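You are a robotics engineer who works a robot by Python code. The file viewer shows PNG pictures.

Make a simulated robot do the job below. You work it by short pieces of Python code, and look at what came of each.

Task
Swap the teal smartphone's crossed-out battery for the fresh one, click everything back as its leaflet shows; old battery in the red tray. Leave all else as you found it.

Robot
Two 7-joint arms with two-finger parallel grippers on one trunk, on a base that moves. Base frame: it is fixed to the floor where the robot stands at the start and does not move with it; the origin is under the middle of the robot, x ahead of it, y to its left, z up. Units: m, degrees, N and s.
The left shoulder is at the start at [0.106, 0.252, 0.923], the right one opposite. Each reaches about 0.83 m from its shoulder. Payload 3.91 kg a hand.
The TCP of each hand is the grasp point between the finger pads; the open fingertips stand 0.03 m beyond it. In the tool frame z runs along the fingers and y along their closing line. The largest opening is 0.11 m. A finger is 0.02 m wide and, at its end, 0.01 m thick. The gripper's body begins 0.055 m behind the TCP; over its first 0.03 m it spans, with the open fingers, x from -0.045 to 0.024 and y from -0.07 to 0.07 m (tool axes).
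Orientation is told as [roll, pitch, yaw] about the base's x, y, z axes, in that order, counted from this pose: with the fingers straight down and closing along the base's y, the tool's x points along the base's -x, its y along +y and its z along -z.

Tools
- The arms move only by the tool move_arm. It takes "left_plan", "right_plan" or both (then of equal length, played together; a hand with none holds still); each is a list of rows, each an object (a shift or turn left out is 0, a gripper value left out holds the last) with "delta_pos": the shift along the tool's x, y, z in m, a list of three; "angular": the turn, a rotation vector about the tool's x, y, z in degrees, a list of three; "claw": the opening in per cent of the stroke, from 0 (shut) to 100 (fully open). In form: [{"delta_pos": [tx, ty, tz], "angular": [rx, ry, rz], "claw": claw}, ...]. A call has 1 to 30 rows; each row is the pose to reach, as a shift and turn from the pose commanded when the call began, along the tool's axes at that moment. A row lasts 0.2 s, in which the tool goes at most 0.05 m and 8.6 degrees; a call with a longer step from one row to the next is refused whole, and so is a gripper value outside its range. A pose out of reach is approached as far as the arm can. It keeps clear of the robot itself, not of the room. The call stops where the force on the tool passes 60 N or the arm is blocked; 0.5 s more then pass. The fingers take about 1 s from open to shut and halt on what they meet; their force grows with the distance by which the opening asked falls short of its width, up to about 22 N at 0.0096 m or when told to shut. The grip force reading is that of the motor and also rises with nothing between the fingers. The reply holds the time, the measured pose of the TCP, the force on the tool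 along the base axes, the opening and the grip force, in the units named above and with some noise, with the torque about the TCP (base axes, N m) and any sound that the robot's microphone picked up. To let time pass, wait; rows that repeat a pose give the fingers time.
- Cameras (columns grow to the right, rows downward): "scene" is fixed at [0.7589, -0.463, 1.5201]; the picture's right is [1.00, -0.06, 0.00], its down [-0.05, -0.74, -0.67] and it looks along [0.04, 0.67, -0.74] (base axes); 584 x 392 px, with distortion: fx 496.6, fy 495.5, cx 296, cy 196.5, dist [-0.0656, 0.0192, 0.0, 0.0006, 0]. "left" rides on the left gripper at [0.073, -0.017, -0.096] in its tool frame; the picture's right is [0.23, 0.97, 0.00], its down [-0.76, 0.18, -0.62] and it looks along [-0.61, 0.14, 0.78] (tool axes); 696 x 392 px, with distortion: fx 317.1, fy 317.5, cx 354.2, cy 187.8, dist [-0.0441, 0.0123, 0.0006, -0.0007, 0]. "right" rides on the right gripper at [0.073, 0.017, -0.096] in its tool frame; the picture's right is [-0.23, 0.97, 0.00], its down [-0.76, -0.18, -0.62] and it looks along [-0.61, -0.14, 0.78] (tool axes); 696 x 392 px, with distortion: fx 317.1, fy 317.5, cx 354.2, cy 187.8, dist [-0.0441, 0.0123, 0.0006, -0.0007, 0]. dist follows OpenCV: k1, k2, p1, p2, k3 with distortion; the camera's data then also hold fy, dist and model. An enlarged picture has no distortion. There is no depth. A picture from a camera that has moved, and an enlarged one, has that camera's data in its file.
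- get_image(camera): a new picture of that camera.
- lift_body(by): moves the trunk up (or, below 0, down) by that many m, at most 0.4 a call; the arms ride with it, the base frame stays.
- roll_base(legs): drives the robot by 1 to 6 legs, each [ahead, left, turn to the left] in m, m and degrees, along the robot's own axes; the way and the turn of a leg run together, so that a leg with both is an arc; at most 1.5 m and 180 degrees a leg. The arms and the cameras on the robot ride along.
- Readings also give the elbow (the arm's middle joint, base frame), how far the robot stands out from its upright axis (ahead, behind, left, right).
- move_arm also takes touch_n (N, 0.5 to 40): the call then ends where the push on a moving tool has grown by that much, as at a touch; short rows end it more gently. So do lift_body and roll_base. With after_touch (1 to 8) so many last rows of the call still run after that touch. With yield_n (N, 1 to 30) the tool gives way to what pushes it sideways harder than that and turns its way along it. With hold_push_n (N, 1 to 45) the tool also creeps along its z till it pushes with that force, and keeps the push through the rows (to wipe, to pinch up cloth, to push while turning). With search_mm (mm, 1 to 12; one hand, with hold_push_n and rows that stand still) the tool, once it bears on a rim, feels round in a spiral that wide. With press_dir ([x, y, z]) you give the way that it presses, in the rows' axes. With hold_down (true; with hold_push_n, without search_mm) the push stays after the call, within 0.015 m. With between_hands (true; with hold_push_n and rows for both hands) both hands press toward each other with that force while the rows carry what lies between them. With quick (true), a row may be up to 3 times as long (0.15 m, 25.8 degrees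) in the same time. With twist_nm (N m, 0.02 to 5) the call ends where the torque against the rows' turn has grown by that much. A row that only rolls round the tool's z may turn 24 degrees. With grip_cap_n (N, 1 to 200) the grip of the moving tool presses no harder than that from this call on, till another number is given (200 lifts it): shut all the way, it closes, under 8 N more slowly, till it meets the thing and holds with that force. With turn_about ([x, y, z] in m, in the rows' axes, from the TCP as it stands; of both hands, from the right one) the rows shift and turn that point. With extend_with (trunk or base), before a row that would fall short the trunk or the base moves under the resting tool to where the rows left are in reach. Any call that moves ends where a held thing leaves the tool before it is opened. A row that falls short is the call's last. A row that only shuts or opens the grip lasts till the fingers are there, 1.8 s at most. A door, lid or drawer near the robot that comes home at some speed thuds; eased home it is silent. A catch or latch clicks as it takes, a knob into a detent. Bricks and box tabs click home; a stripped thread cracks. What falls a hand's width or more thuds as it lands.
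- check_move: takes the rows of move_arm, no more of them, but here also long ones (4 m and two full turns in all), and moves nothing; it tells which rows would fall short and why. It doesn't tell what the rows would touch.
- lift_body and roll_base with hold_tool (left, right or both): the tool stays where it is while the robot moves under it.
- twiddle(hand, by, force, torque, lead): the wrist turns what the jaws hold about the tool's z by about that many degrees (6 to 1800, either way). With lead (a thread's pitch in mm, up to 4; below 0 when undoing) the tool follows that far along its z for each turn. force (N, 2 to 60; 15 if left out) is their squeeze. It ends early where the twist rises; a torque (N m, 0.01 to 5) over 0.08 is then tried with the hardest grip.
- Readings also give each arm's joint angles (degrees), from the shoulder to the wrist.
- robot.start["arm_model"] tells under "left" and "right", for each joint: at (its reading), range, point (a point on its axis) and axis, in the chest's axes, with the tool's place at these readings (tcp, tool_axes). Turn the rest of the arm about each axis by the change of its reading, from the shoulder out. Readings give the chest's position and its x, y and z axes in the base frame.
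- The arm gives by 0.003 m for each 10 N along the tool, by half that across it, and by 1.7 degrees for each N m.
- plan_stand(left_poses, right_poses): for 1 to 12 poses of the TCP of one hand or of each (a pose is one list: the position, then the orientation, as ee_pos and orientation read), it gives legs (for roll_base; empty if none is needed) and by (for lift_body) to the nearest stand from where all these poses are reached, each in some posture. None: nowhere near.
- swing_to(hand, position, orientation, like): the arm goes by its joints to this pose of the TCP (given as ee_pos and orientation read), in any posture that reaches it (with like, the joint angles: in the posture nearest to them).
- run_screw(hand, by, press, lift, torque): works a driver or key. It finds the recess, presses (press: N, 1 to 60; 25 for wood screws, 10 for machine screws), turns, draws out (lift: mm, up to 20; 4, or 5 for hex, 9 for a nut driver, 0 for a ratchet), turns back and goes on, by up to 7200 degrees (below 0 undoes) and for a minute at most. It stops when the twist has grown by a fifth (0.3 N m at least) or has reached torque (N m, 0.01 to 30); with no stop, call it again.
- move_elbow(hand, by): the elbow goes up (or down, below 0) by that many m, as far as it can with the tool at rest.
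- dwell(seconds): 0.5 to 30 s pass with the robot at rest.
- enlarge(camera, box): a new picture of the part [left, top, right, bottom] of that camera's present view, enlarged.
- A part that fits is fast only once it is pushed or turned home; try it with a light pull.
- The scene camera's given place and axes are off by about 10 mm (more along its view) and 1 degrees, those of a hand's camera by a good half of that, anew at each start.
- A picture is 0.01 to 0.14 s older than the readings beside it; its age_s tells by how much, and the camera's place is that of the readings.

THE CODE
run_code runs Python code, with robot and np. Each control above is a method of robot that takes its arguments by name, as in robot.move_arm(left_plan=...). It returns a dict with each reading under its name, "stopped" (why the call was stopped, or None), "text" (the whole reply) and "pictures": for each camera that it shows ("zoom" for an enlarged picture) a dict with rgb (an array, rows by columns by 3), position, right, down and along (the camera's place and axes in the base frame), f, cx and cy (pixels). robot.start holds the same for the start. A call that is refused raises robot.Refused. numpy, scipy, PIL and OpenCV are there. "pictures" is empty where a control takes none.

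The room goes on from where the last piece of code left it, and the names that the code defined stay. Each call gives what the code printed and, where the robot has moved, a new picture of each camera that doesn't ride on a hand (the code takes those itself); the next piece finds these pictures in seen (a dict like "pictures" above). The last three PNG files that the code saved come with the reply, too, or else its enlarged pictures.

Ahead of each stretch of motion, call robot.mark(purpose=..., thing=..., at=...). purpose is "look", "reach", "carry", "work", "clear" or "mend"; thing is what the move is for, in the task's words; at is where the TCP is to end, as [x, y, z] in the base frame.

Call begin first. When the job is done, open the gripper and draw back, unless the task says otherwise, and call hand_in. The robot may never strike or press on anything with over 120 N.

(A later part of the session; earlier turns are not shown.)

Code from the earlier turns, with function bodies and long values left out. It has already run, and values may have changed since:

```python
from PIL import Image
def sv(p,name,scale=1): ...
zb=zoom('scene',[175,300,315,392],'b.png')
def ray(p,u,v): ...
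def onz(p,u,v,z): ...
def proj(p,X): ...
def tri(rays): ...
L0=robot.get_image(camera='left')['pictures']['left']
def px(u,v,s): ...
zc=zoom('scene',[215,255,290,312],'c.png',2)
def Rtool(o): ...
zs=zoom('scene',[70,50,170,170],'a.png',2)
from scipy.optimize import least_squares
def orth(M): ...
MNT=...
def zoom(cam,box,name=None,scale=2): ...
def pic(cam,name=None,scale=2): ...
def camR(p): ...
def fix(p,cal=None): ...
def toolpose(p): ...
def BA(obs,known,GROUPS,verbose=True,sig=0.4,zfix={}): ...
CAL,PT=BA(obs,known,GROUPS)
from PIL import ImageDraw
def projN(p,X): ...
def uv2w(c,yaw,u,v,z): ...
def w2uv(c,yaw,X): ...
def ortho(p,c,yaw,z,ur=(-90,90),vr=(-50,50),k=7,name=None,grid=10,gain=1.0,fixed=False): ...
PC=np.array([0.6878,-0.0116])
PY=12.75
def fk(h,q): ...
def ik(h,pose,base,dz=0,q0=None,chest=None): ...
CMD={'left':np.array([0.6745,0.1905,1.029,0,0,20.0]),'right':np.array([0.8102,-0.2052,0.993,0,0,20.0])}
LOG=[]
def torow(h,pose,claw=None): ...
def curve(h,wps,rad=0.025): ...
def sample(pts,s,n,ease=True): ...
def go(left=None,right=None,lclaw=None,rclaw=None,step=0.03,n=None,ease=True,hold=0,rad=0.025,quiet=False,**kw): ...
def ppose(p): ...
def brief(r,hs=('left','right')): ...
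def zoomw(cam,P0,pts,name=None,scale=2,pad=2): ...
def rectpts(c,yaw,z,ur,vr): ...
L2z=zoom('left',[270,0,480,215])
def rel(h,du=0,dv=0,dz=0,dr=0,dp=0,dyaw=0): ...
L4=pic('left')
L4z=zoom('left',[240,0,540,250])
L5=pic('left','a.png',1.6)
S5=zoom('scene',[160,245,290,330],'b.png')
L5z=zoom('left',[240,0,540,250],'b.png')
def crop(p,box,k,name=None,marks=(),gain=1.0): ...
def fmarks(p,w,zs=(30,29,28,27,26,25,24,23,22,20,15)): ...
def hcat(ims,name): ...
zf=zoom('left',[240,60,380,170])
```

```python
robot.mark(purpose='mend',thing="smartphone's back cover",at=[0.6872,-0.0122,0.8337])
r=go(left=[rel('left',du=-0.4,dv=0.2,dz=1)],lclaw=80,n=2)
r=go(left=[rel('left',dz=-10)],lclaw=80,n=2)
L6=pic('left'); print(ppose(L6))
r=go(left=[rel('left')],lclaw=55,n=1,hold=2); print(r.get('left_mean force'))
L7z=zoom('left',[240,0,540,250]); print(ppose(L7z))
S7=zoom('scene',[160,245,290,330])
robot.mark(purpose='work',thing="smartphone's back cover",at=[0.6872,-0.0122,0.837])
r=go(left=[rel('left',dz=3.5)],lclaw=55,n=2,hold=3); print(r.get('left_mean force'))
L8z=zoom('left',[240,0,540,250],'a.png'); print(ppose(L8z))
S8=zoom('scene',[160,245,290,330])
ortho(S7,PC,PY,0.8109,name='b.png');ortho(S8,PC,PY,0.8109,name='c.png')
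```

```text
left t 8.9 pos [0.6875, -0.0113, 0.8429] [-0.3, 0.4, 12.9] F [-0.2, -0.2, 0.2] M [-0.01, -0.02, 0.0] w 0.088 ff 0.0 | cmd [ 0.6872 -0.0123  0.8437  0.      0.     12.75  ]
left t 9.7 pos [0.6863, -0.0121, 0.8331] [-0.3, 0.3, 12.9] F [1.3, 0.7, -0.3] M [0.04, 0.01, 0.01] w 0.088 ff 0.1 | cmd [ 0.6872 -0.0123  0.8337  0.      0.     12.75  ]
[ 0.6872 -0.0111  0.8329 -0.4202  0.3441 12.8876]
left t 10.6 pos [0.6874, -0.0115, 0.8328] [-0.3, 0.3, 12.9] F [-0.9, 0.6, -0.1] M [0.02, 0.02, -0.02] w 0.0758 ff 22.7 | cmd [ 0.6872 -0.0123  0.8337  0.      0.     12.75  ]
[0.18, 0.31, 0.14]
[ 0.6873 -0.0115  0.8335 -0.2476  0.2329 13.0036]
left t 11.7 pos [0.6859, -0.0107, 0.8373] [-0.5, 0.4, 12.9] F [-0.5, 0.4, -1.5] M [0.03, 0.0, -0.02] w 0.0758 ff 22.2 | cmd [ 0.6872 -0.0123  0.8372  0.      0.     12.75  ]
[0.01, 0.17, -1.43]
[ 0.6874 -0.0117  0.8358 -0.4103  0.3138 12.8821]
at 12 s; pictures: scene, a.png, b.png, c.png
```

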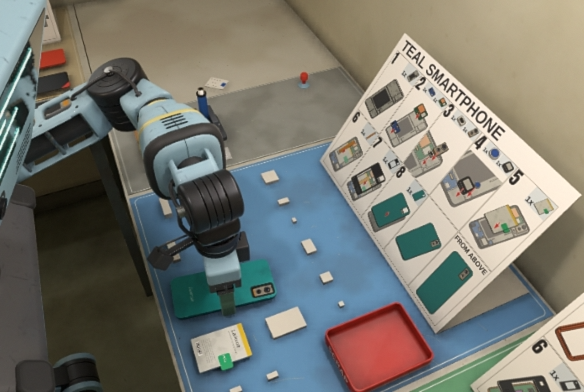

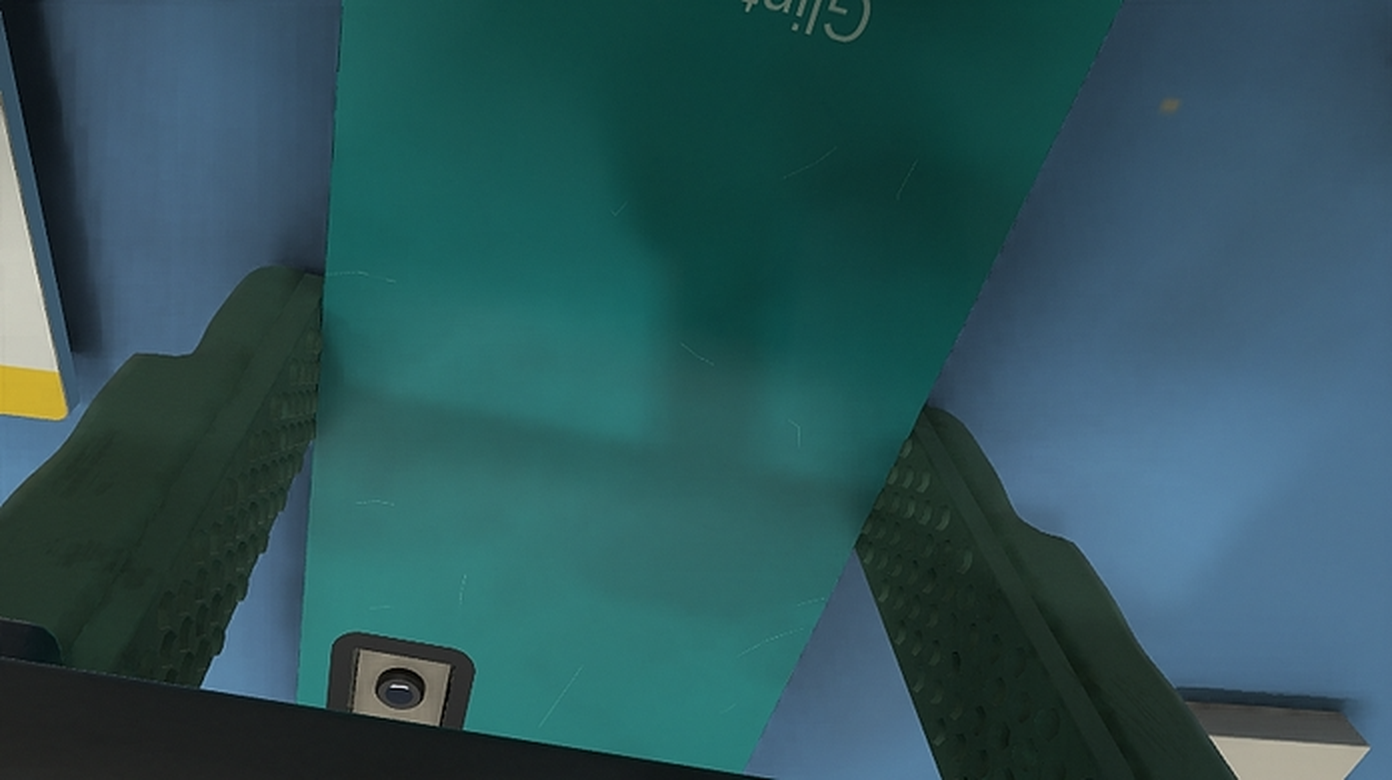

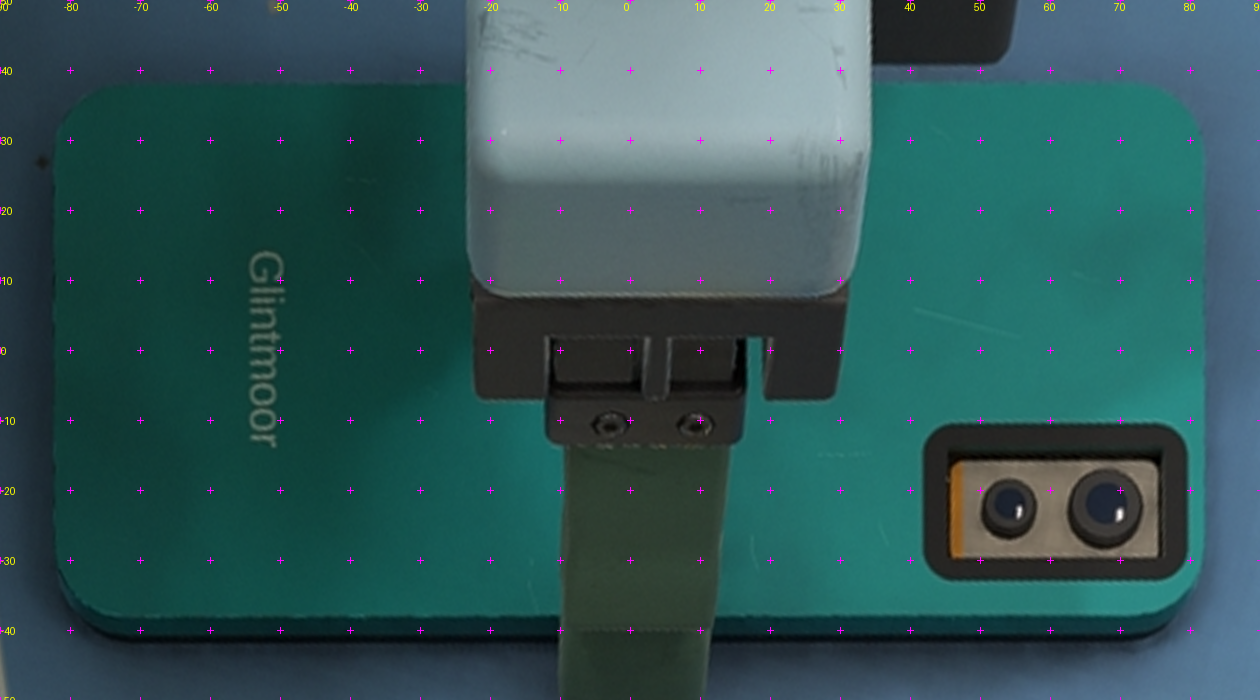

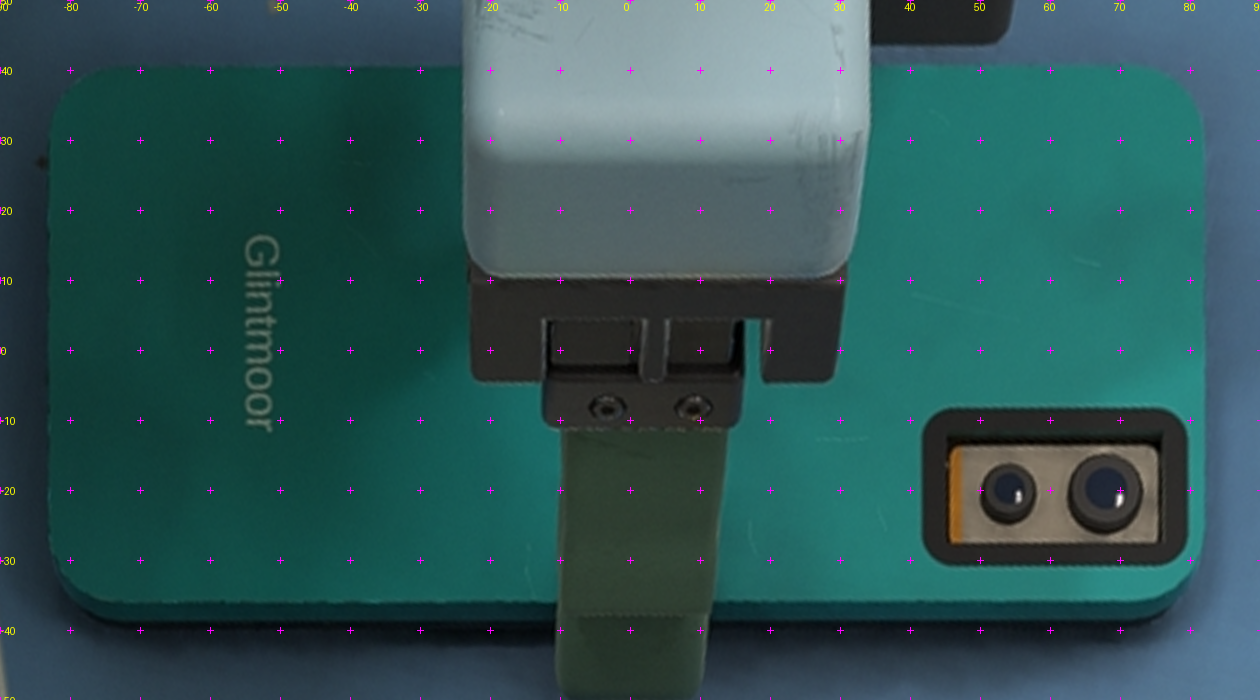

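```python
def boxpts(xr,yr,zr,d=0.005):
    g=[np.linspace(a,b,max(2,int((b-a)/d)+1)) for a,b in (xr,yr,zr)]
    P=np.stack(np.meshgrid(*g),-1).reshape(-1,3)
    on=sum((np.isclose(P[:,i],r[0])|np.isclose(P[:,i],r[1])).astype(int) for i,r in enumerate((xr,yr,zr)))
    return P[on>=1],P[on>=2]
def handmodel(h,w,edges=0):
    s=-1 if h=='left' else 1
    parts={}
    parts['fing']=np.vstack([boxpts((-.01,.01),sorted((k*w/2,k*(w/2+t))),zr)[edges] for k in (-1,1) for t,zr in ((.01,(.008,.03)),(.018,(-.055,.008)))])
    parts['body']=boxpts((-.024,.024),(-.056,.056),(-.105,-.055))[edges]
    parts['box']=boxpts((-.052,-.026),(-.016,.016),(-.125,-.082))[edges]
    a=np.linspace(0,2*np.pi,40)
    parts['wrist']=np.vstack([np.stack([.042*np.cos(a),.042*np.sin(a),0*a+z],1) for z in np.linspace(-.235,-.11,4 if edges else 20)])
    Rm,tm=MNT[h]
    parts['cam']=boxpts((-.02,.02),(-.014,.014),(-.028,.0))[edges]@Rm.T+tm
    parts['brk']=boxpts((.03,.085),(s*.015-.01,s*.015+.01),(-.128,-.108))[edges]
    return parts
def handw(h,pose,w,edges=0):
    R=Rtool(pose[3:]); return {k:v@R.T+np.array(pose[:3]) for k,v in handmodel(h,w,edges).items()}
zh=zoom('scene',[110,130,300,330])
P=np.vstack(list(handw('left',ppose(L8z),.076,1).values()))
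crop(zh,(100,0,460,391),3,'a.png',marks=projN(fix(zh),P),gain=1.6)
P=np.vstack(list(handw('left',ppose(L0),.11,1).values()))
crop(zs,(0,0,584,391),2,'b.png',marks=projN(fix(zs),P),gain=1.6)
# lens heights
for n,o in {'small':[(zc,679,510,2),(L7z,400,686,2)],}.items(): print(n,tri([ray(fix(p),*px(u,v,s)) for p,u,v,s in o]))
hcat([ortho(L2z,PC,PY,0.8109,ur=(38,84),vr=(-40,-5),k=14,grid=5),ortho(zc,PC,PY,0.8109,ur=(38,84),vr=(-40,-5),k=14,grid=5)],'c.png')
```

```text
small (array([ 0.7458, -0.0204,  0.8082]), [0.5, 0.5])
at 12 s; pictures: a.png, b.png, c.png
```

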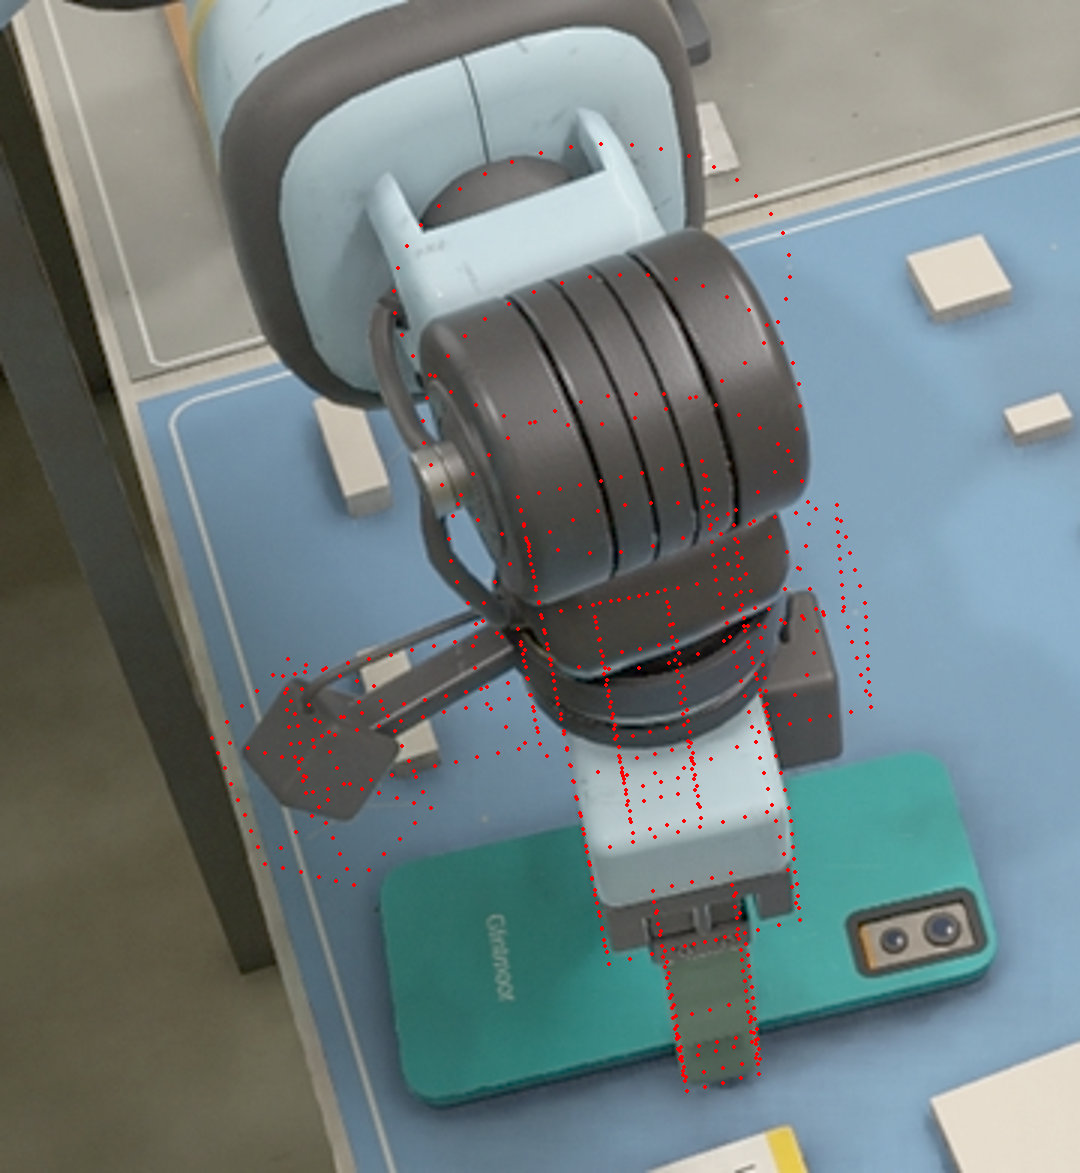

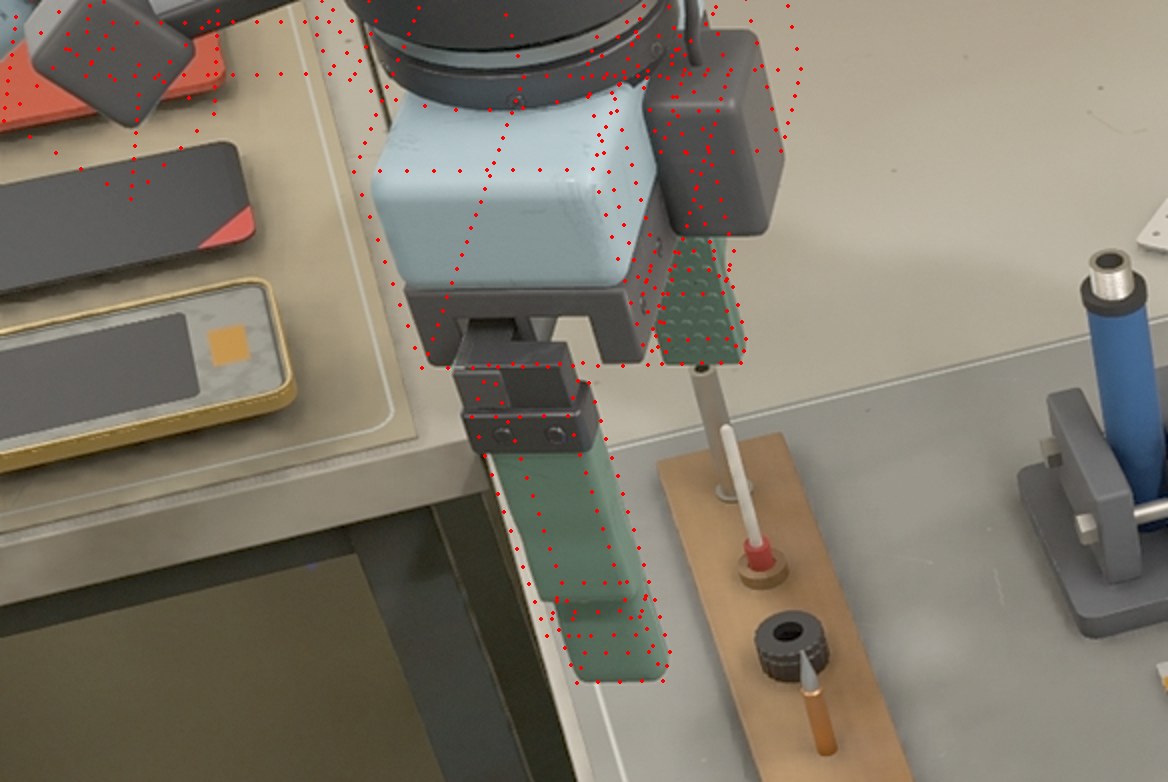

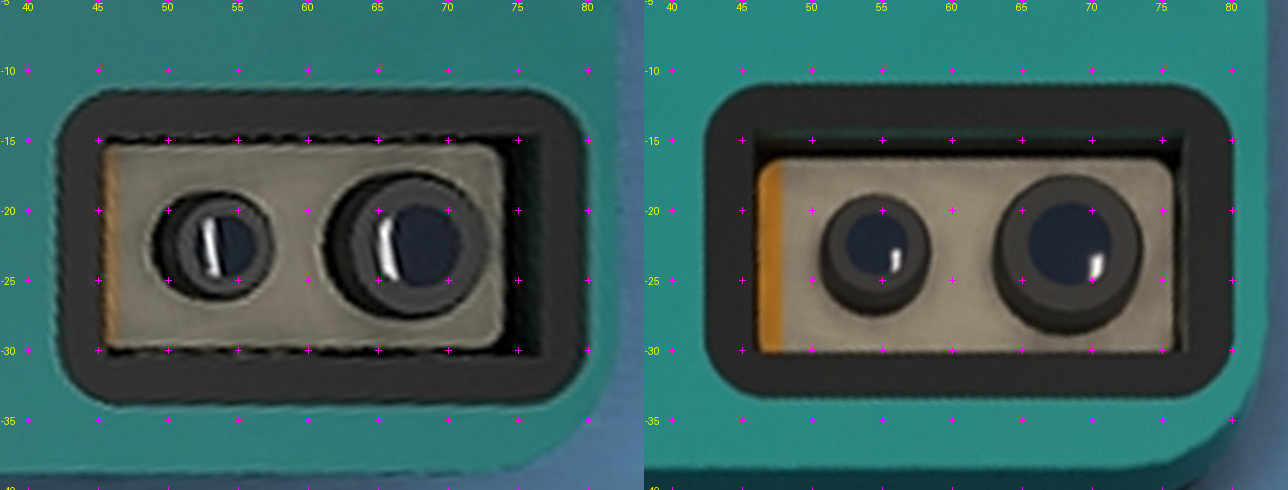

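```python
from scipy.spatial import cKDTree
def handmodel(h,w,edges=0):
    s=-1 if h=='left' else 1
    parts={}
    parts['fing']=np.vstack([boxpts((-.01,.01),sorted((k*w/2,k*(w/2+t))),zr,.003)[edges] for k in (-1,1) for t,zr in ((.01,(.008,.03)),(.018,(-.055,.008)))])
    parts['body']=boxpts((-.024,.024),(-.056,.056),(-.102,-.055))[edges]
    parts['box']=boxpts((-.047,-.024),(-.016,.016),(-.115,-.075))[edges]
    a=np.linspace(0,2*np.pi,40)
    parts['wrist']=np.vstack([np.stack([rr*np.cos(a),rr*np.sin(a),0*a+z],1) for z in np.linspace(-.225,-.10,4 if edges else 20) for rr in [.035 if z>-.14 else .052]])
    Rm,tm=MNT[h]
    parts['cam']=boxpts((-.016,.016),(-.014,.014),(-.028,.0))[edges]@Rm.T+tm
    parts['brk']=boxpts((.03,.085),(s*.013-.01,s*.013+.01),(-.128,-.108))[edges]
    return parts
def clear(pl,wl,pr,wr):
    A=handw('left',pl,wl);B=handw('right',pr,wr); best=(9,)
    T={k:cKDTree(v) for k,v in A.items()}
    for kb,b in B.items():
        for ka,t in T.items():
            d=t.query(b,distance_upper_bound=min(best[0],0.2))[0].min()
            if d<best[0]: best=(d,ka,kb)
    return (round(best[0]*1000),)+best[1:]+(round((min(v[:,2].min() for k,v in B.items() if k!='fing')-0.801)*1000),)
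def tippose(pt,ori,loc):
    return np.concatenate([np.array(pt)-Rtool(ori)@np.array(loc),ori])
BASE=(0.2202,-0.1641,19.8)
pl=np.array([0.6872,-0.0123,0.8337,0,0,PY])
for roll,pitch,dy in [(20,15,0),(25,10,0),(25,20,0),(30,0,0),(30,10,0),(30,10,10),(35,5,0),(35,10,0),(40,0,0),(35,0,10),(30,20,0)]:
    ori=[roll,pitch,PY+dy]; w=0.01
    pr=tippose(uv2w(PC,PY,.061,-.024,.8105),ori,[0,-w/2-.009,.0295])
    print(ori,pr[:3],clear(pl,.076,pr,w),ik('right',pr,BASE,q0=[145,35,-89,100,106,-70,70]))
```

```text
[20, 15, 12.75] [ 0.7601 -0.0167  0.8419] (1, 'wrist', 'cam', 66) (array([136.,  24., -83.,  84., 115., -86.,  71.]), 0.0, 29, array([ 0.74, -0.36,  0.96]))
[25, 10, 12.75] [ 0.7581 -0.0201  0.8427] (2, 'wrist', 'cam', 63) (array([132.,  28., -78.,  91., 109., -82.,  73.]), 0.0, 33, array([ 0.74, -0.39,  0.94]))
[25, 20, 12.75] [ 0.7634 -0.0189  0.8412] (3, 'wrist', 'cam', 57) (array([132.,  26., -80.,  82., 118., -86.,  70.]), 0.0, 29, array([ 0.74, -0.37,  0.94]))
[30, 0, 12.75] [ 0.7532 -0.0241  0.843 ] (1, 'body', 'cam', 62) (array([128.,  33., -73., 101.,  99., -77.,  76.]), 0.0, 38, array([ 0.74, -0.41,  0.92]))
[30, 10, 12.75] [ 0.7587 -0.0229  0.8426] (3, 'body', 'cam', 57) (array([129.,  31., -74.,  93., 108., -80.,  73.]), 0.0, 35, array([ 0.74, -0.4 ,  0.93]))
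[30, 10, 22.75] [ 0.7588 -0.0218  0.8426] (7, 'box', 'body', 57) (array([130.,  28., -77.,  88., 114., -83.,  61.]), 0.0, 32, array([ 0.74, -0.39,  0.93]))
[35, 5, 12.75] [ 0.7565 -0.0262  0.8426] (3, 'box', 'body', 52) (array([125.,  34., -70., 100., 103., -75.,  74.]), 0.0, 40, array([ 0.74, -0.42,  0.91]))
[35, 10, 12.75] [ 0.7592 -0.0256  0.8422] (6, 'body', 'cam', 50) (array([125.,  33., -70.,  96., 108., -77.,  73.]), 0.0, 38, array([ 0.74, -0.41,  0.91]))
[40, 0, 12.75] [ 0.7544 -0.0296  0.8421] (5, 'body', 'cam', 47) (array([120.,  37., -67., 105.,  98., -71.,  73.]), 0.0, 39, array([ 0.73, -0.44,  0.89]))
[35, 0, 22.75] [ 0.7547 -0.0266  0.8427] (2, 'box', 'body', 55) (array([125.,  33., -71.,  99., 105., -76.,  62.]), 0.0, 39, array([ 0.74, -0.42,  0.91]))
[30, 20, 12.75] [ 0.764  -0.0216  0.8411] (3, 'wrist', 'cam', 50) (array([128.,  28., -75.,  85., 117., -84.,  71.]), 0.0, 31, array([ 0.74, -0.38,  0.92]))
at 12 s; pictures: none, as the robot has not moved
```

```python
def fingerpts(w,d=0.001):
    return np.vstack([boxpts((-.01,.01),sorted((k*w/2,k*(w/2+.01))),(.008,.03),d)[1] for k in (-1,1)])
def rise(ori,w,W=(.029,.0146)):
    o=list(ori); o[2]-=PY; P=fingerpts(w)@Rtool(o).T; z0=P[:,2].min(); best=None
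    for h in np.arange(1,13,.5):
        Q=P[P[:,2]<z0+h/1000]; e=np.ptp(Q[:,:2],axis=0)
        if e[0]>W[0] or e[1]>W[1]: break
        best=(h,(Q[:,:2].max(0)+Q[:,:2].min(0))/2,z0)
    return best
TL=cKDTree(np.vstack(list(handw('left',pl,.076).values()))); HM=handmodel('right',0.0)
HB=np.vstack([v for k,v in HM.items() if k!='fing']); HA=np.vstack([HB,HM['fing'][::5]])
res=[]
for dy in range(-10,111,10):
  for roll in range(-10,56,5):
    for pitch in range(-45,31,5):
        ori=[roll,pitch,PY+dy]; R=Rtool(ori)
        if R[2,2]<-0.88 or R[2,2]>-0.55: continue
        b=rise(ori,0.0)
        if b is None or b[0]<5.5: continue
        p=uv2w(PC,PY,.061-b[1][0],-.022-b[1][1],.8085-b[2])
        zc_=(HB@R[2]).min()+p[2]-.801
        if zc_<0.028: continue
        d=TL.query(HA[::2]@R.T+p,distance_upper_bound=.05)[0].min()
        res.append((d,b[0],zc_,ori,p))
res.sort(key=lambda x:-x[0])
for d,h,zc_,ori,p in res[:40:2]: print(round(d*1000),h,round(zc_*1000),ori,p,ik('right',np.r_[p,ori],BASE,q0=[125,35,-75,100,106,-70,60]))
print()
for d,h,zc_,ori,p in [x for x in res if abs(x[3][1])<=10 and abs(x[3][2]-PY)<=21][:14]: print(round(d*1000),h,round(zc_*1000),ori,p)
```

```text
42 6.0 30 [30, -45, 112.75] [ 0.767  -0.0288  0.8375] (array([124.,  23., -74.,  69., 132., -95., -54.]), 0.0, 20, array([ 0.74, -0.36,  0.9 ]))
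41 5.5 37 [30, -40, 122.75] [ 0.7661 -0.0247  0.8387] (array([ 132.,   17.,  -86.,   60.,  138., -102.,  -63.]), 0.0, 13, array([ 0.74, -0.32,  0.94]))
41 5.5 41 [30, -35, 122.75] [ 0.765  -0.0235  0.8396] (array([ 135.,   16.,  -90.,   60.,  138., -102.,  -62.]), 0.0, 13, array([ 0.74, -0.31,  0.95]))
41 5.5 32 [35, -40, 122.75] [ 0.7669 -0.0236  0.8381] (array([ 134.,   14.,  -91.,   54.,  143., -107.,  -67.]), 0.0, 8, array([ 0.73, -0.3 ,  0.94]))
41 6.5 31 [40, 30, 32.75] [ 0.7663 -0.028   0.839 ] (array([127.,  23., -77.,  69., 132., -95.,  51.]), 0.0, 20, array([ 0.74, -0.35,  0.92]))
41 6.5 31 [40, 30, 42.75] [ 0.7664 -0.0256  0.839 ] (array([ 132.,   18.,  -85.,   61.,  138., -101.,   39.]), 0.0, 14, array([ 0.74, -0.33,  0.94]))
41 5.5 35 [35, -35, 122.75] [ 0.7656 -0.0225  0.8391] (array([ 136.,   12.,  -94.,   54.,  143., -107.,  -65.]), 0.0, 8, array([ 0.73, -0.29,  0.96]))
40 5.5 31 [40, -30, 122.75] [ 0.7654 -0.0203  0.839 ] (array([ 139.,    6., -102.,   46.,  147., -113.,  -67.]), 0.0, 2, array([ 0.72, -0.26,  0.97]))
40 6.5 29 [40, -35, 92.75] [ 0.7666 -0.0289  0.8383] (array([123.,  25., -72.,  72., 130., -93., -33.]), 0.0, 22, array([ 0.74, -0.37,  0.9 ]))
40 6.5 31 [40, -30, 102.75] [ 0.7669 -0.0259  0.839 ] (array([ 131.,   19.,  -84.,   62.,  137., -100.,  -43.]), 0.0, 15, array([ 0.74, -0.33,  0.93]))
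39 5.5 38 [35, -30, 122.75] [ 0.7648 -0.0209  0.8397] (array([ 138.,   11.,  -98.,   53.,  142., -108.,  -64.]), 0.0, 7, array([ 0.73, -0.28,  0.97]))
39 6.0 37 [30, -40, 112.75] [ 0.766  -0.0276  0.8387] (array([128.,  22., -78.,  69., 133., -96., -52.]), 0.0, 19, array([ 0.74, -0.35,  0.92]))
39 7.0 35 [35, -35, 102.75] [ 0.7663 -0.0284  0.8391] (array([127.,  23., -78.,  70., 132., -95., -42.]), 0.0, 20, array([ 0.74, -0.36,  0.92]))
38 7.0 29 [45, 20, 32.75] [ 0.7665 -0.0304  0.8385] (array([122.,  28., -69.,  79., 125., -88.,  49.]), 0.0, 27, array([ 0.74, -0.38,  0.89]))
38 6.5 34 [40, 25, 32.75] [ 0.7657 -0.0288  0.8394] (array([127.,  25., -76.,  73., 129., -92.,  50.]), 0.0, 23, array([ 0.74, -0.37,  0.91]))
37 5.5 32 [25, -45, 112.75] [ 0.7663 -0.0294  0.8378] (array([123.,  26., -71.,  75., 128., -91., -50.]), 0.0, 24, array([ 0.74, -0.37,  0.89]))
37 5.5 44 [30, -30, 122.75] [ 0.7635 -0.0223  0.8403] (array([ 138.,   15.,  -94.,   60.,  138., -103.,  -60.]), 0.0, 12, array([ 0.73, -0.31,  0.97]))
36 6.0 34 [40, 25, 42.75] [ 0.7657 -0.026   0.8394] (array([131.,  20., -83.,  66., 134., -98.,  38.]), 0.0, 17, array([ 0.74, -0.34,  0.93]))
36 6.0 41 [30, -35, 112.75] [ 0.7651 -0.0262  0.8396] (array([131.,  21., -82.,  68., 133., -97., -50.]), 0.0, 18, array([ 0.74, -0.34,  0.93]))
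34 5.5 38 [35, 30, 52.75] [ 0.7645 -0.0213  0.8397] (array([ 139.,   10.,  -99.,   53.,  143., -108.,   25.]), 0.0, 7, array([ 0.73, -0.28,  0.97]))

29 6.0 32 [45, 10, 32.75] [ 0.7631 -0.031   0.8381]
28 7.5 32 [45, 10, 22.75] [ 0.7614 -0.0329  0.8381]
26 6.5 34 [45, 5, 22.75] [ 0.7595 -0.0329  0.8375]
20 5.5 40 [40, 10, 32.75] [ 0.7623 -0.0292  0.8392]
20 7.5 32 [45, 10, 12.75] [ 0.7595 -0.0324  0.8381]
20 7.0 40 [40, 10, 22.75] [ 0.761  -0.0315  0.8392]
19 7.5 34 [45, 5, 12.75] [ 0.7574 -0.0329  0.8375]
17 6.0 42 [40, 5, 22.75] [ 0.759  -0.0312  0.8387]
17 5.5 35 [45, 0, 22.75] [ 0.7576 -0.0326  0.8368]
16 5.5 43 [40, 0, 22.75] [ 0.757  -0.0311  0.8379]
14 7.5 40 [40, 10, 12.75] [ 0.7594 -0.0312  0.8392]
14 7.5 35 [45, 0, 12.75] [ 0.7553 -0.0334  0.8368]
12 6.5 48 [35, 10, 22.75] [ 0.7605 -0.0297  0.8401]
11 7.0 48 [35, 10, 12.75] [ 0.7593 -0.0299  0.8401]
at 12 s; pictures: none, as the robot has not moved
```

```python
CMD['right']=np.array([0.7715,-0.3412,0.9193,0,0,20.0])
PC1=uv2w(PC,PY,-0.0009,-0.0003,0)[:2]
for ori in ([45,0,PY+4],[45,3,PY+5],[45,10,PY+8],[48,0,PY+4]):
    pr=tippose(uv2w(PC1,PY,.062,-.022,.8105),ori,[0,-.0092,.0292])
    pre=pr+np.array([.004,-.015,.03,0,0,0])
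    print(ori,pr,clear(pl,.076,pr,0),clear(pl,.076,pre,0))
    print(robot.check_move(right_plan=[torow('right',pre,0),torow('right',pr,0)])['text'])
```

```text
[45, 0, 16.75] [ 0.7564 -0.0334  0.8377 45.      0.     16.75  ] (15, 'body', 'body', 36) (17, 'body', 'body', 66)
every row is in reach
[45, 3, 17.75] [ 0.758  -0.0329  0.8376 45.      3.     17.75  ] (21, 'box', 'body', 35) (22, 'body', 'body', 65)
every row is in reach
[45, 10, 20.75] [ 0.7617 -0.0314  0.8372 45.     10.     20.75  ] (23, 'box', 'body', 31) (35, 'body', 'body', 61)
every row is in reach
[48, 0, 16.75] [ 0.7568 -0.0347  0.8369 48.      0.     16.75  ] (15, 'body', 'body', 31) (18, 'body', 'body', 61)
every row is in reach
at 12 s; pictures: scene
```

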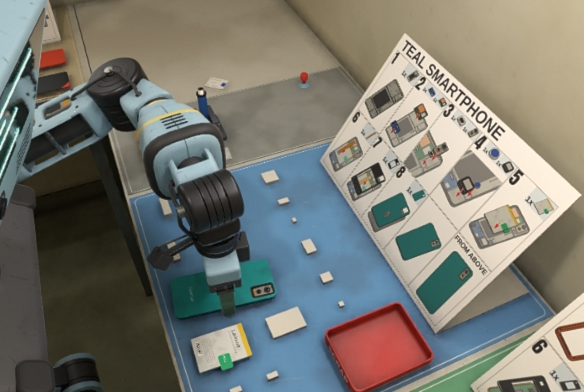

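```python
ori=[45,3,PY+5]
pr=tippose(uv2w(PC1,PY,.061,-.022,.8105),ori,[0,-.0092,.0292])
pre=pr+np.array([0,0,.014,0,0,0])
wps=[[0.775,-0.12,0.895,42,3,PY+5],pre+np.array([0,-.005,.012,0,0,0]),pre]
pts,s=curve('right',wps); print([clear(pl,.076,p,0.0)[0] for p in sample(pts,s,14)[6:]])
robot.mark(purpose='reach',thing="smartphone's body, through the camera window",at=[float(x) for x in pr[:3]])
r=go(left=[rel('left',dz=-3.5,dr=0.2,dp=-0.2)],right=wps,lclaw=55,rclaw=0,step=0.028)
print(r['right_elbow'],r['right_joint angles'])
R9=pic('right','a.png'); L9=pic('left','b.png'); print(ppose(R9),ppose(L9))
S9=zoom('scene',[160,215,340,350],'c.png')
```

```text
[119, 91, 66, 43, 30, 24, 19, 20]
left t 15.3 pos [0.6867, -0.0117, 0.8326] [-0.2, 0.1, 12.7] F [0.2, 0.7, 0.1] M [-0.09, 0.1, 0.02] w 0.0758 ff 22.0 | cmd [ 0.6872 -0.0123  0.8337  0.2    -0.2    12.75  ]
right t 15.3 pos [0.7579, -0.0317, 0.8519] [44.7, 2.7, 17.9] F [-0.4, -0.1, 0.5] M [-0.01, -0.05, -0.03] w 0.0 ff 16.8 | cmd [ 0.757  -0.0331  0.8516 45.      3.     17.75  ]
[0.7276, -0.4516, 0.9315] [130.2, 40.3, -79.7, 101.2, 115.6, -61.5, 60.4]
[ 0.7573 -0.0321  0.8533 44.7604  2.8517 17.8005] [ 0.6879 -0.0113  0.8343 -0.2668 -0.0092 12.9757]
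at 15 s; pictures: scene, a.png, b.png, c.png
```

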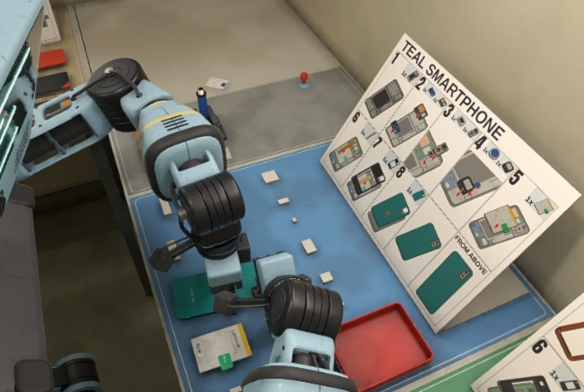

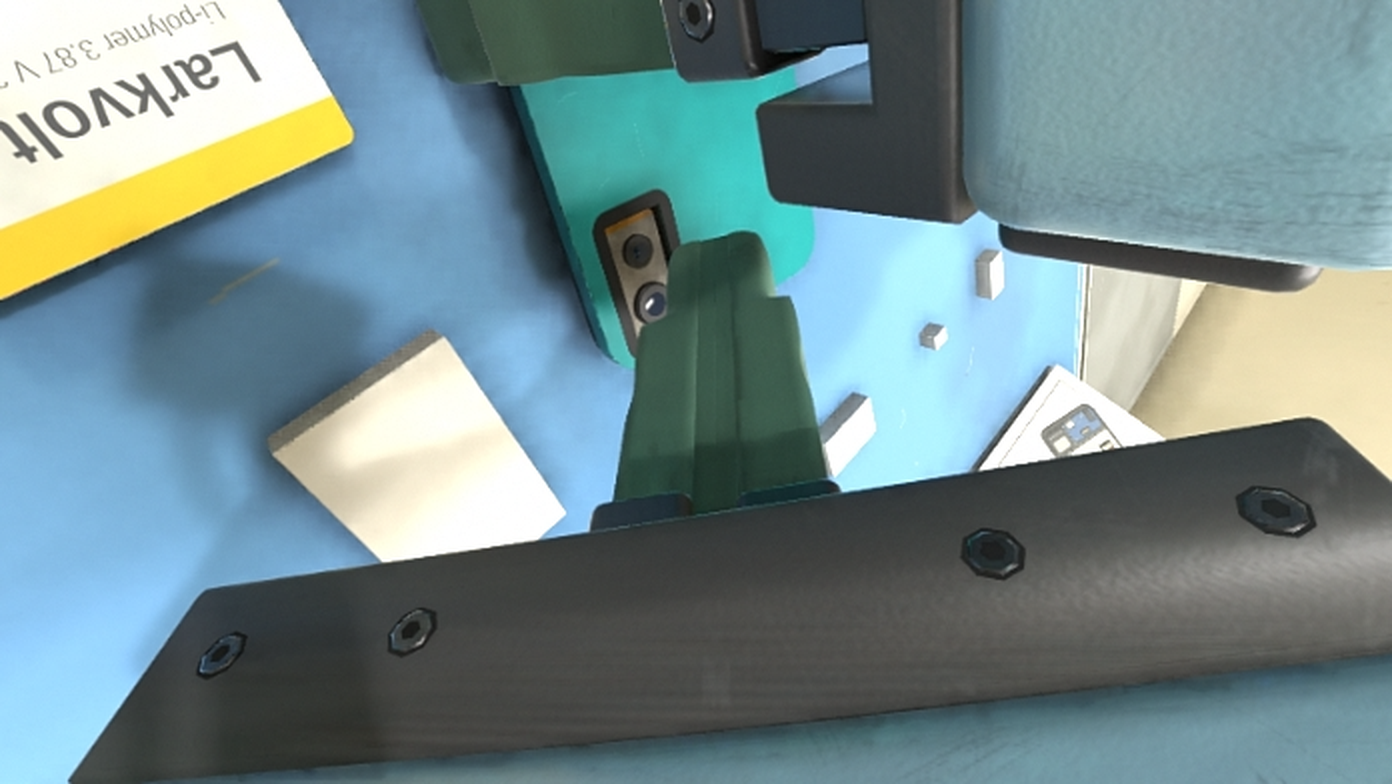

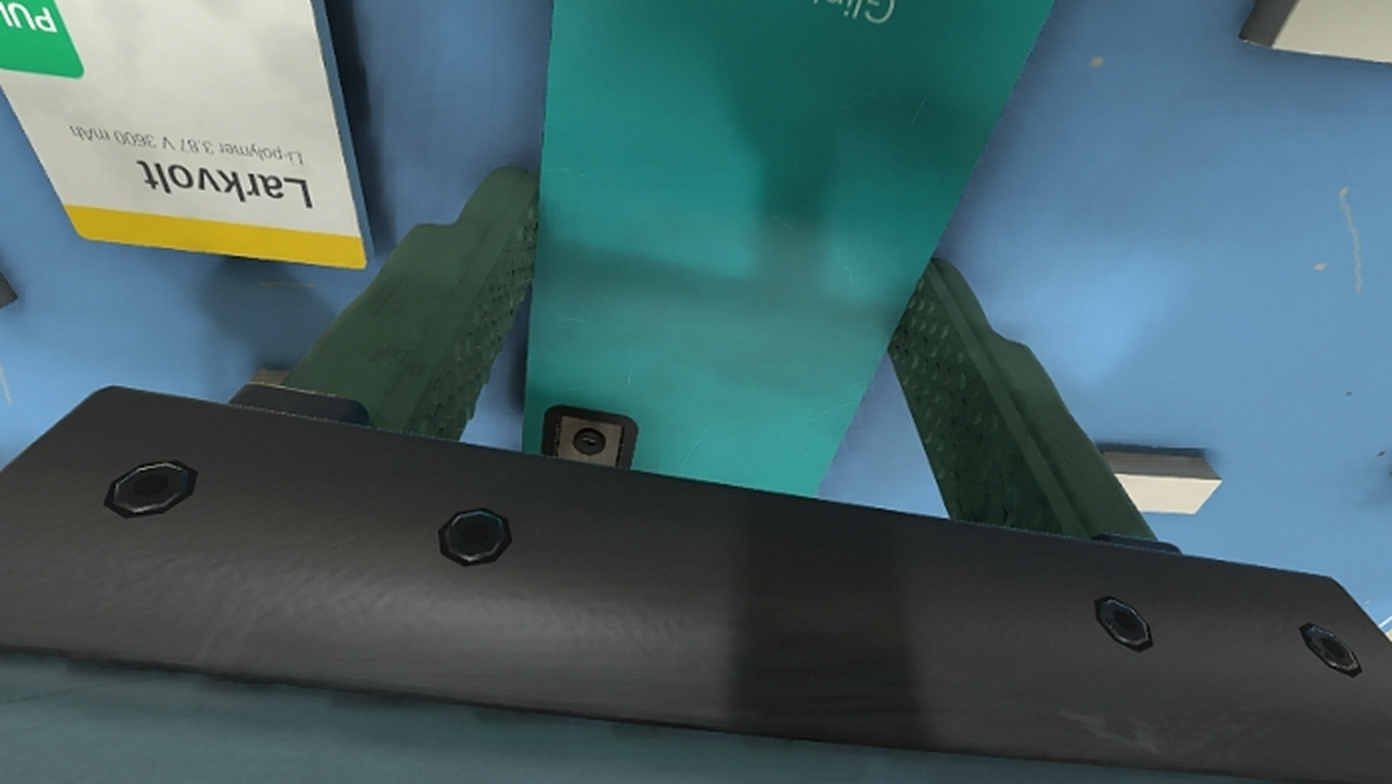

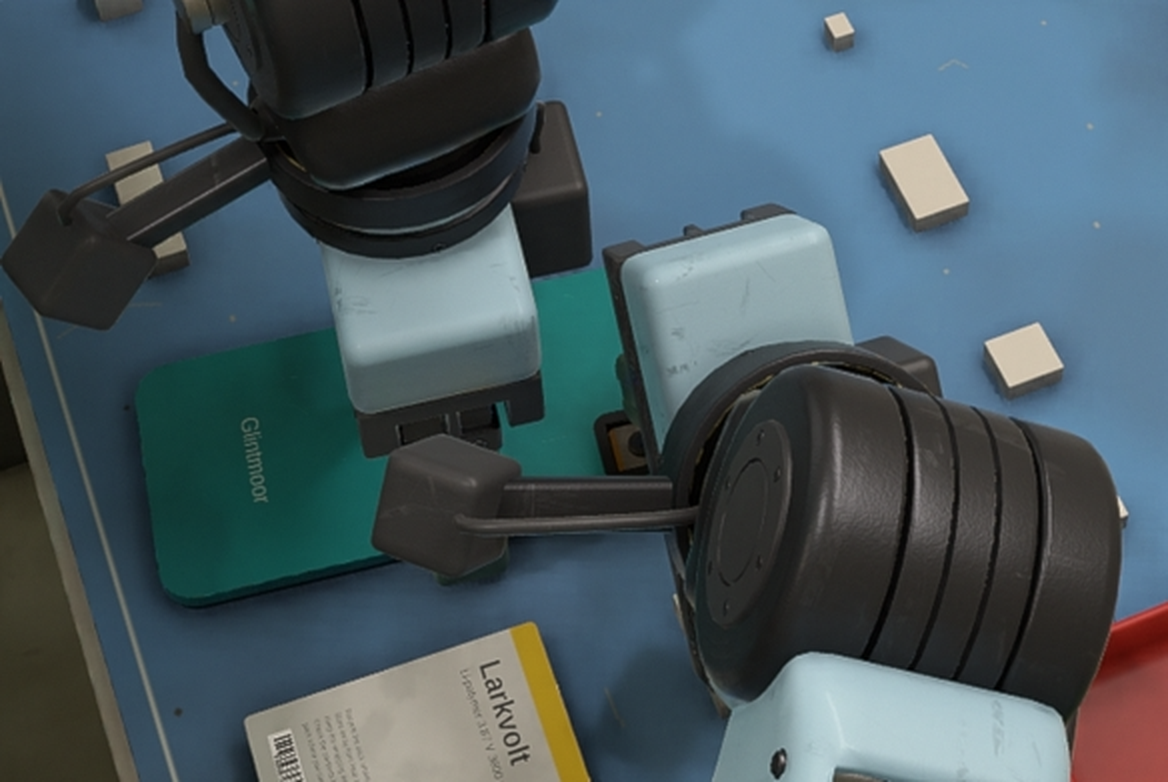

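```python
def setpose(p,pose):
    Rm,tm=MNT[p['cam']]; R=Rtool(pose[3:]); q=dict(p); q['position']=np.array(pose[:3])+R@tm
    q['right'],q['down'],q['along']=(R@Rm).T; return q
def pnp(p,cor,s=2,sp=.002,sa=.15,spx=0.5):
    p0=ppose(p); X=np.array([c[0] for c in cor]); U=np.array([px(c[1],c[2],s) for c in cor])
    f=lambda d:np.concatenate([(projN(fix(setpose(p,p0+d)),X)-U).ravel()/spx,d[:3]/sp,d[3:]/sa])
    o=least_squares(f,np.zeros(6),x_scale=[.001]*3+[.1]*3); print('pnp d',(o.x[:3]*1000).round(2),o.x[3:].round(2),'res',(f(o.x)[:-6]*spx).round(1))
    return p0+o.x
q=fix(zb)
sp_=[onz(q,*px(u,v,2),0.8092) for u,v in ((755,158),(1022,55),(824,319))]
pose9=pnp(R9,[(sp_[0],441,336),(sp_[1],565,512),(sp_[2],274,453),(PT['batY+'],356,139)])
R9z=zoom('right',[250,70,420,200]); R9z=setpose(R9z,pose9)
ortho(R9z,PC,PY,0.8109,ur=(20,100),vr=(-50,10),k=12,grid=5,name='a.png')
Rr=Rtool(pose9[3:]); E=np.array([pose9[:3]+Rr@np.array([x,-.0092,.0292]) for x in (-.01,0,.01)]); print(w2uv(PC,PY,E)*1000,E[:,2])
crop(R9z,(100,0,600,390),2,'b.png',marks=projN(fix(R9z),np.vstack([E,E-[0,0,E[1,2]-.8107],fingerpts(0,.002)@Rr.T+pose9[:3]])),gain=1.5)
ortho(S9,PC,PY,0.8109,name='c.png')
```

```text
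pnp d [ 0.78 -2.05  1.64] [ 0.01  0.04 -0.05] res [ 0.6  0.3  0.  -0.4 -0.7 -0.1  0.1  0.1]
[[ 70.9534 -22.7316]
 [ 61.0041 -23.6016]
 [ 51.0548 -24.4715]] [0.8272 0.8278 0.8283]
at 15 s; pictures: a.png, b.png, c.png
```

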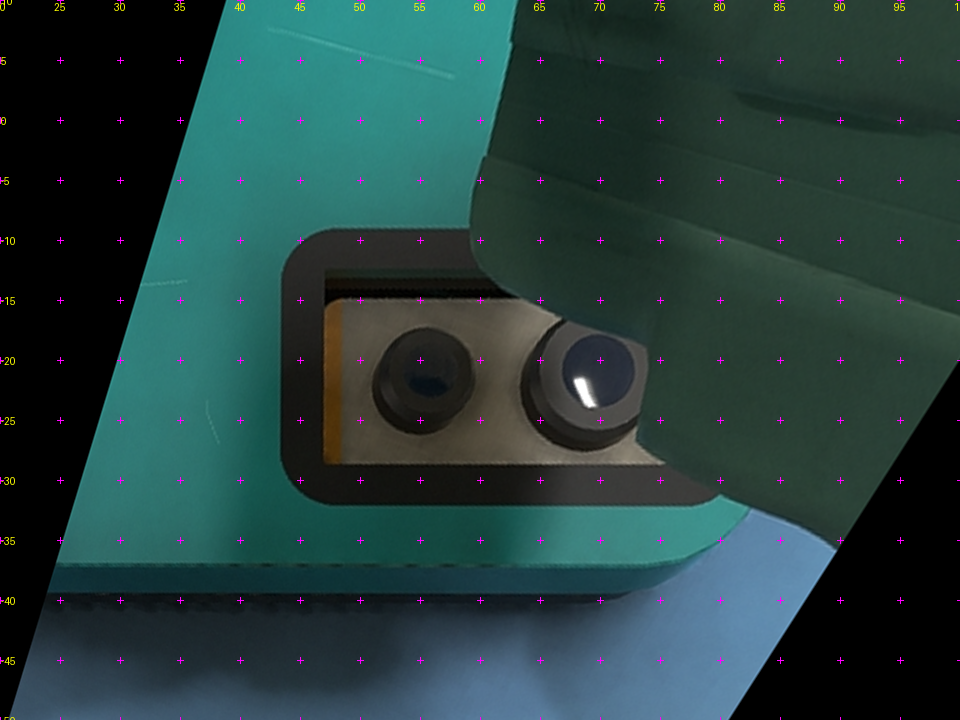

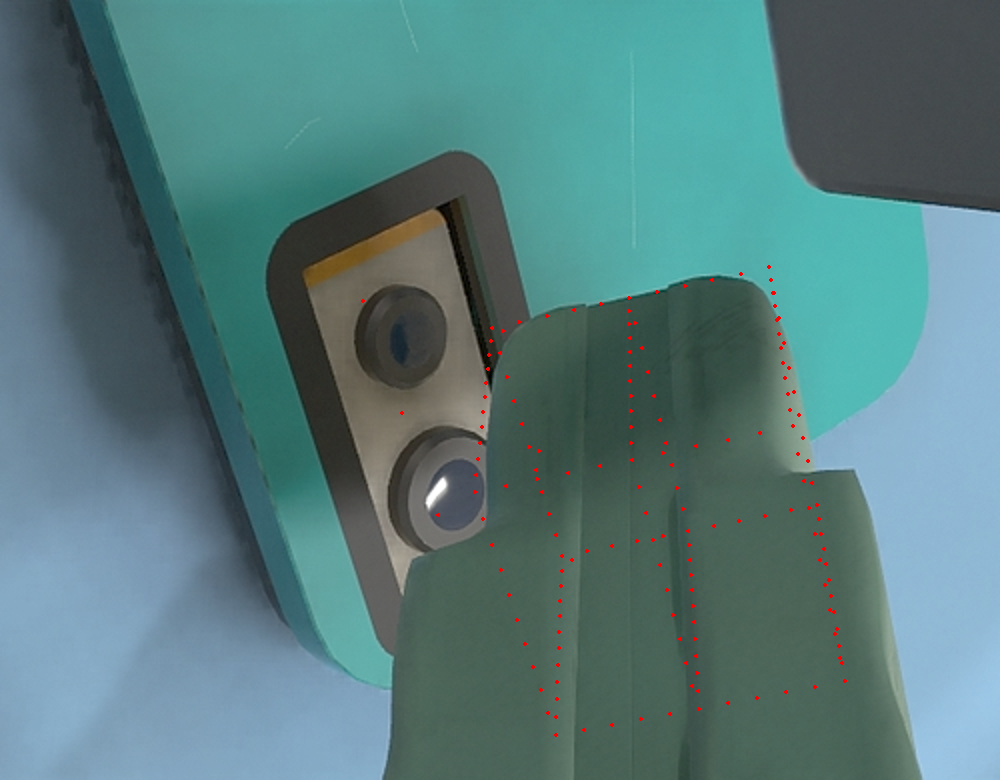

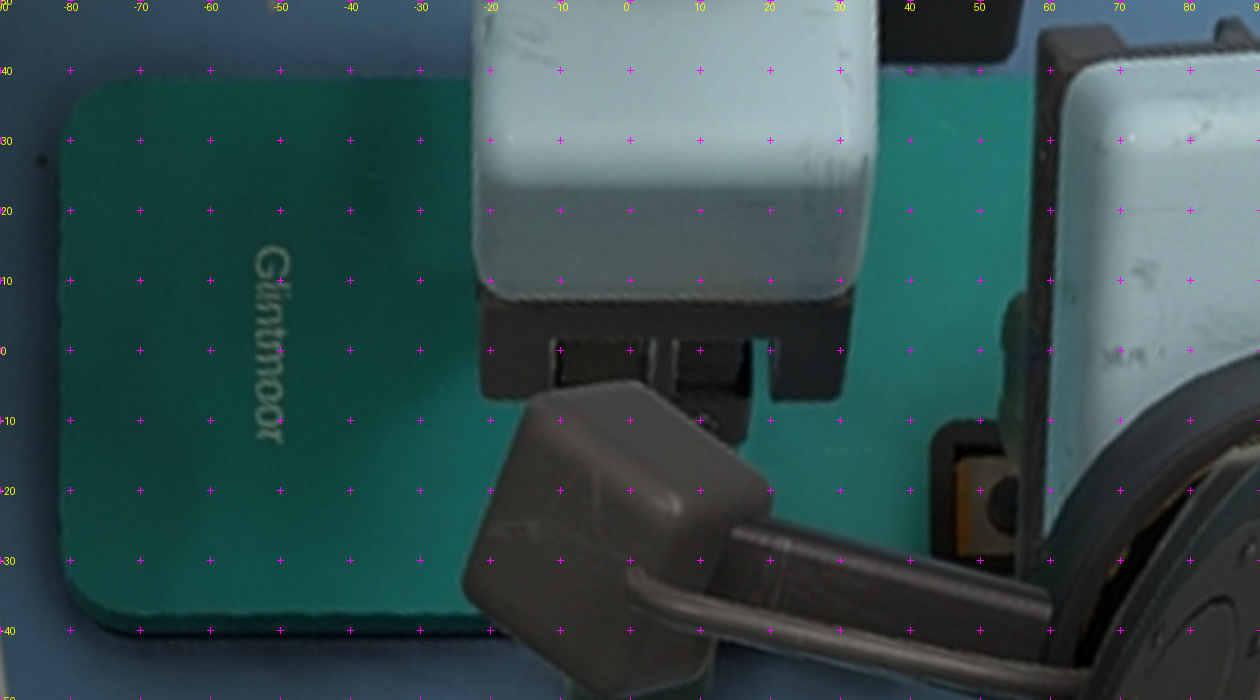

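```python
def relp(h,du=0,dv=0,dz=0,dr=0,dp=0,dyaw=0,yaw=None):
    c=CMD[h].copy(); a=np.radians(PY if yaw is None else yaw)
    return c+np.array([(du*np.cos(a)-dv*np.sin(a))/1000,(du*np.sin(a)+dv*np.cos(a))/1000,dz/1000,dr,dp,dyaw])
def brief(r,hs=('left','right')):
    for h in hs:
        print(h,'t',r.get('time'),'pos',r[h+'_ee_pos'],r[h+'_orientation'],'F',r[h+'_contact_force'],'Fm',r.get(h+'_mean force'),'M',r[h+'_moment'],'w',r[h+'_width'],'ff',r[h+'_finger_force'],'| cmd',CMD[h])
    ex=[l for l in r['text'].split('\n') if not l.startswith(('left_','right_','time','trunk','robot x','stands','chest','left joints','right joints'))]
    if ex or r['stopped']: print('  >>',r['stopped'],ex)
robot.mark(purpose='work',thing="hold the smartphone's body down",at=[0.757,-0.032,0.837])
r=go(right=[relp('right',dv=1.5,dz=-8,dyaw=-1,dp=-1),relp('right',dv=1.5,dz=-20,dyaw=-1,dp=-1)],rclaw=0,n=8,ease=False,touch_n=4,quiet=True); brief(r); print(r['right_elbow'])
R10z=zoom('right',[250,70,420,200]); print(ppose(R10z)); crop(R10z,(100,0,600,390),2,'a.png',gain=1.5)
L10z=zoom('left',[240,160,360,250]); crop(L10z,(0,0,696,390),2,'b.png',gain=1.5)
```

```text
left t 17.3 pos [0.6866, -0.0117, 0.8322] [-0.3, 0.2, 12.7] F [0.3, 0.9, -0.2] Fm None M [-0.05, 0.02, 0.0] w 0.0758 ff 22.2 | cmd [ 0.6872 -0.0123  0.8337  0.2    -0.2    12.75  ]
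right t 17.3 pos [0.7575, -0.0309, 0.839] [45.2, 2.0, 16.9] F [-0.2, 0.5, 1.3] Fm None M [0.06, -0.02, -0.03] w 0.0 ff 17.6 | cmd [ 0.7567 -0.0317  0.839  45.      2.0074 16.7574]
  >> stopped in row 8 (right hand): the force on the tool changed by as much as was asked; the commanded pose now lies on the row's line, as far along as the tool got ["stopped in row 8 (right hand): the force on the tool changed by as much as was asked; the commanded pose now lies on the row's line, as far along as the tool got"]
[0.7256, -0.4521, 0.9238]
[ 0.7572 -0.0306  0.8388 44.9834  2.0726 16.7229]
at 17 s; pictures: scene, a.png, b.png
```

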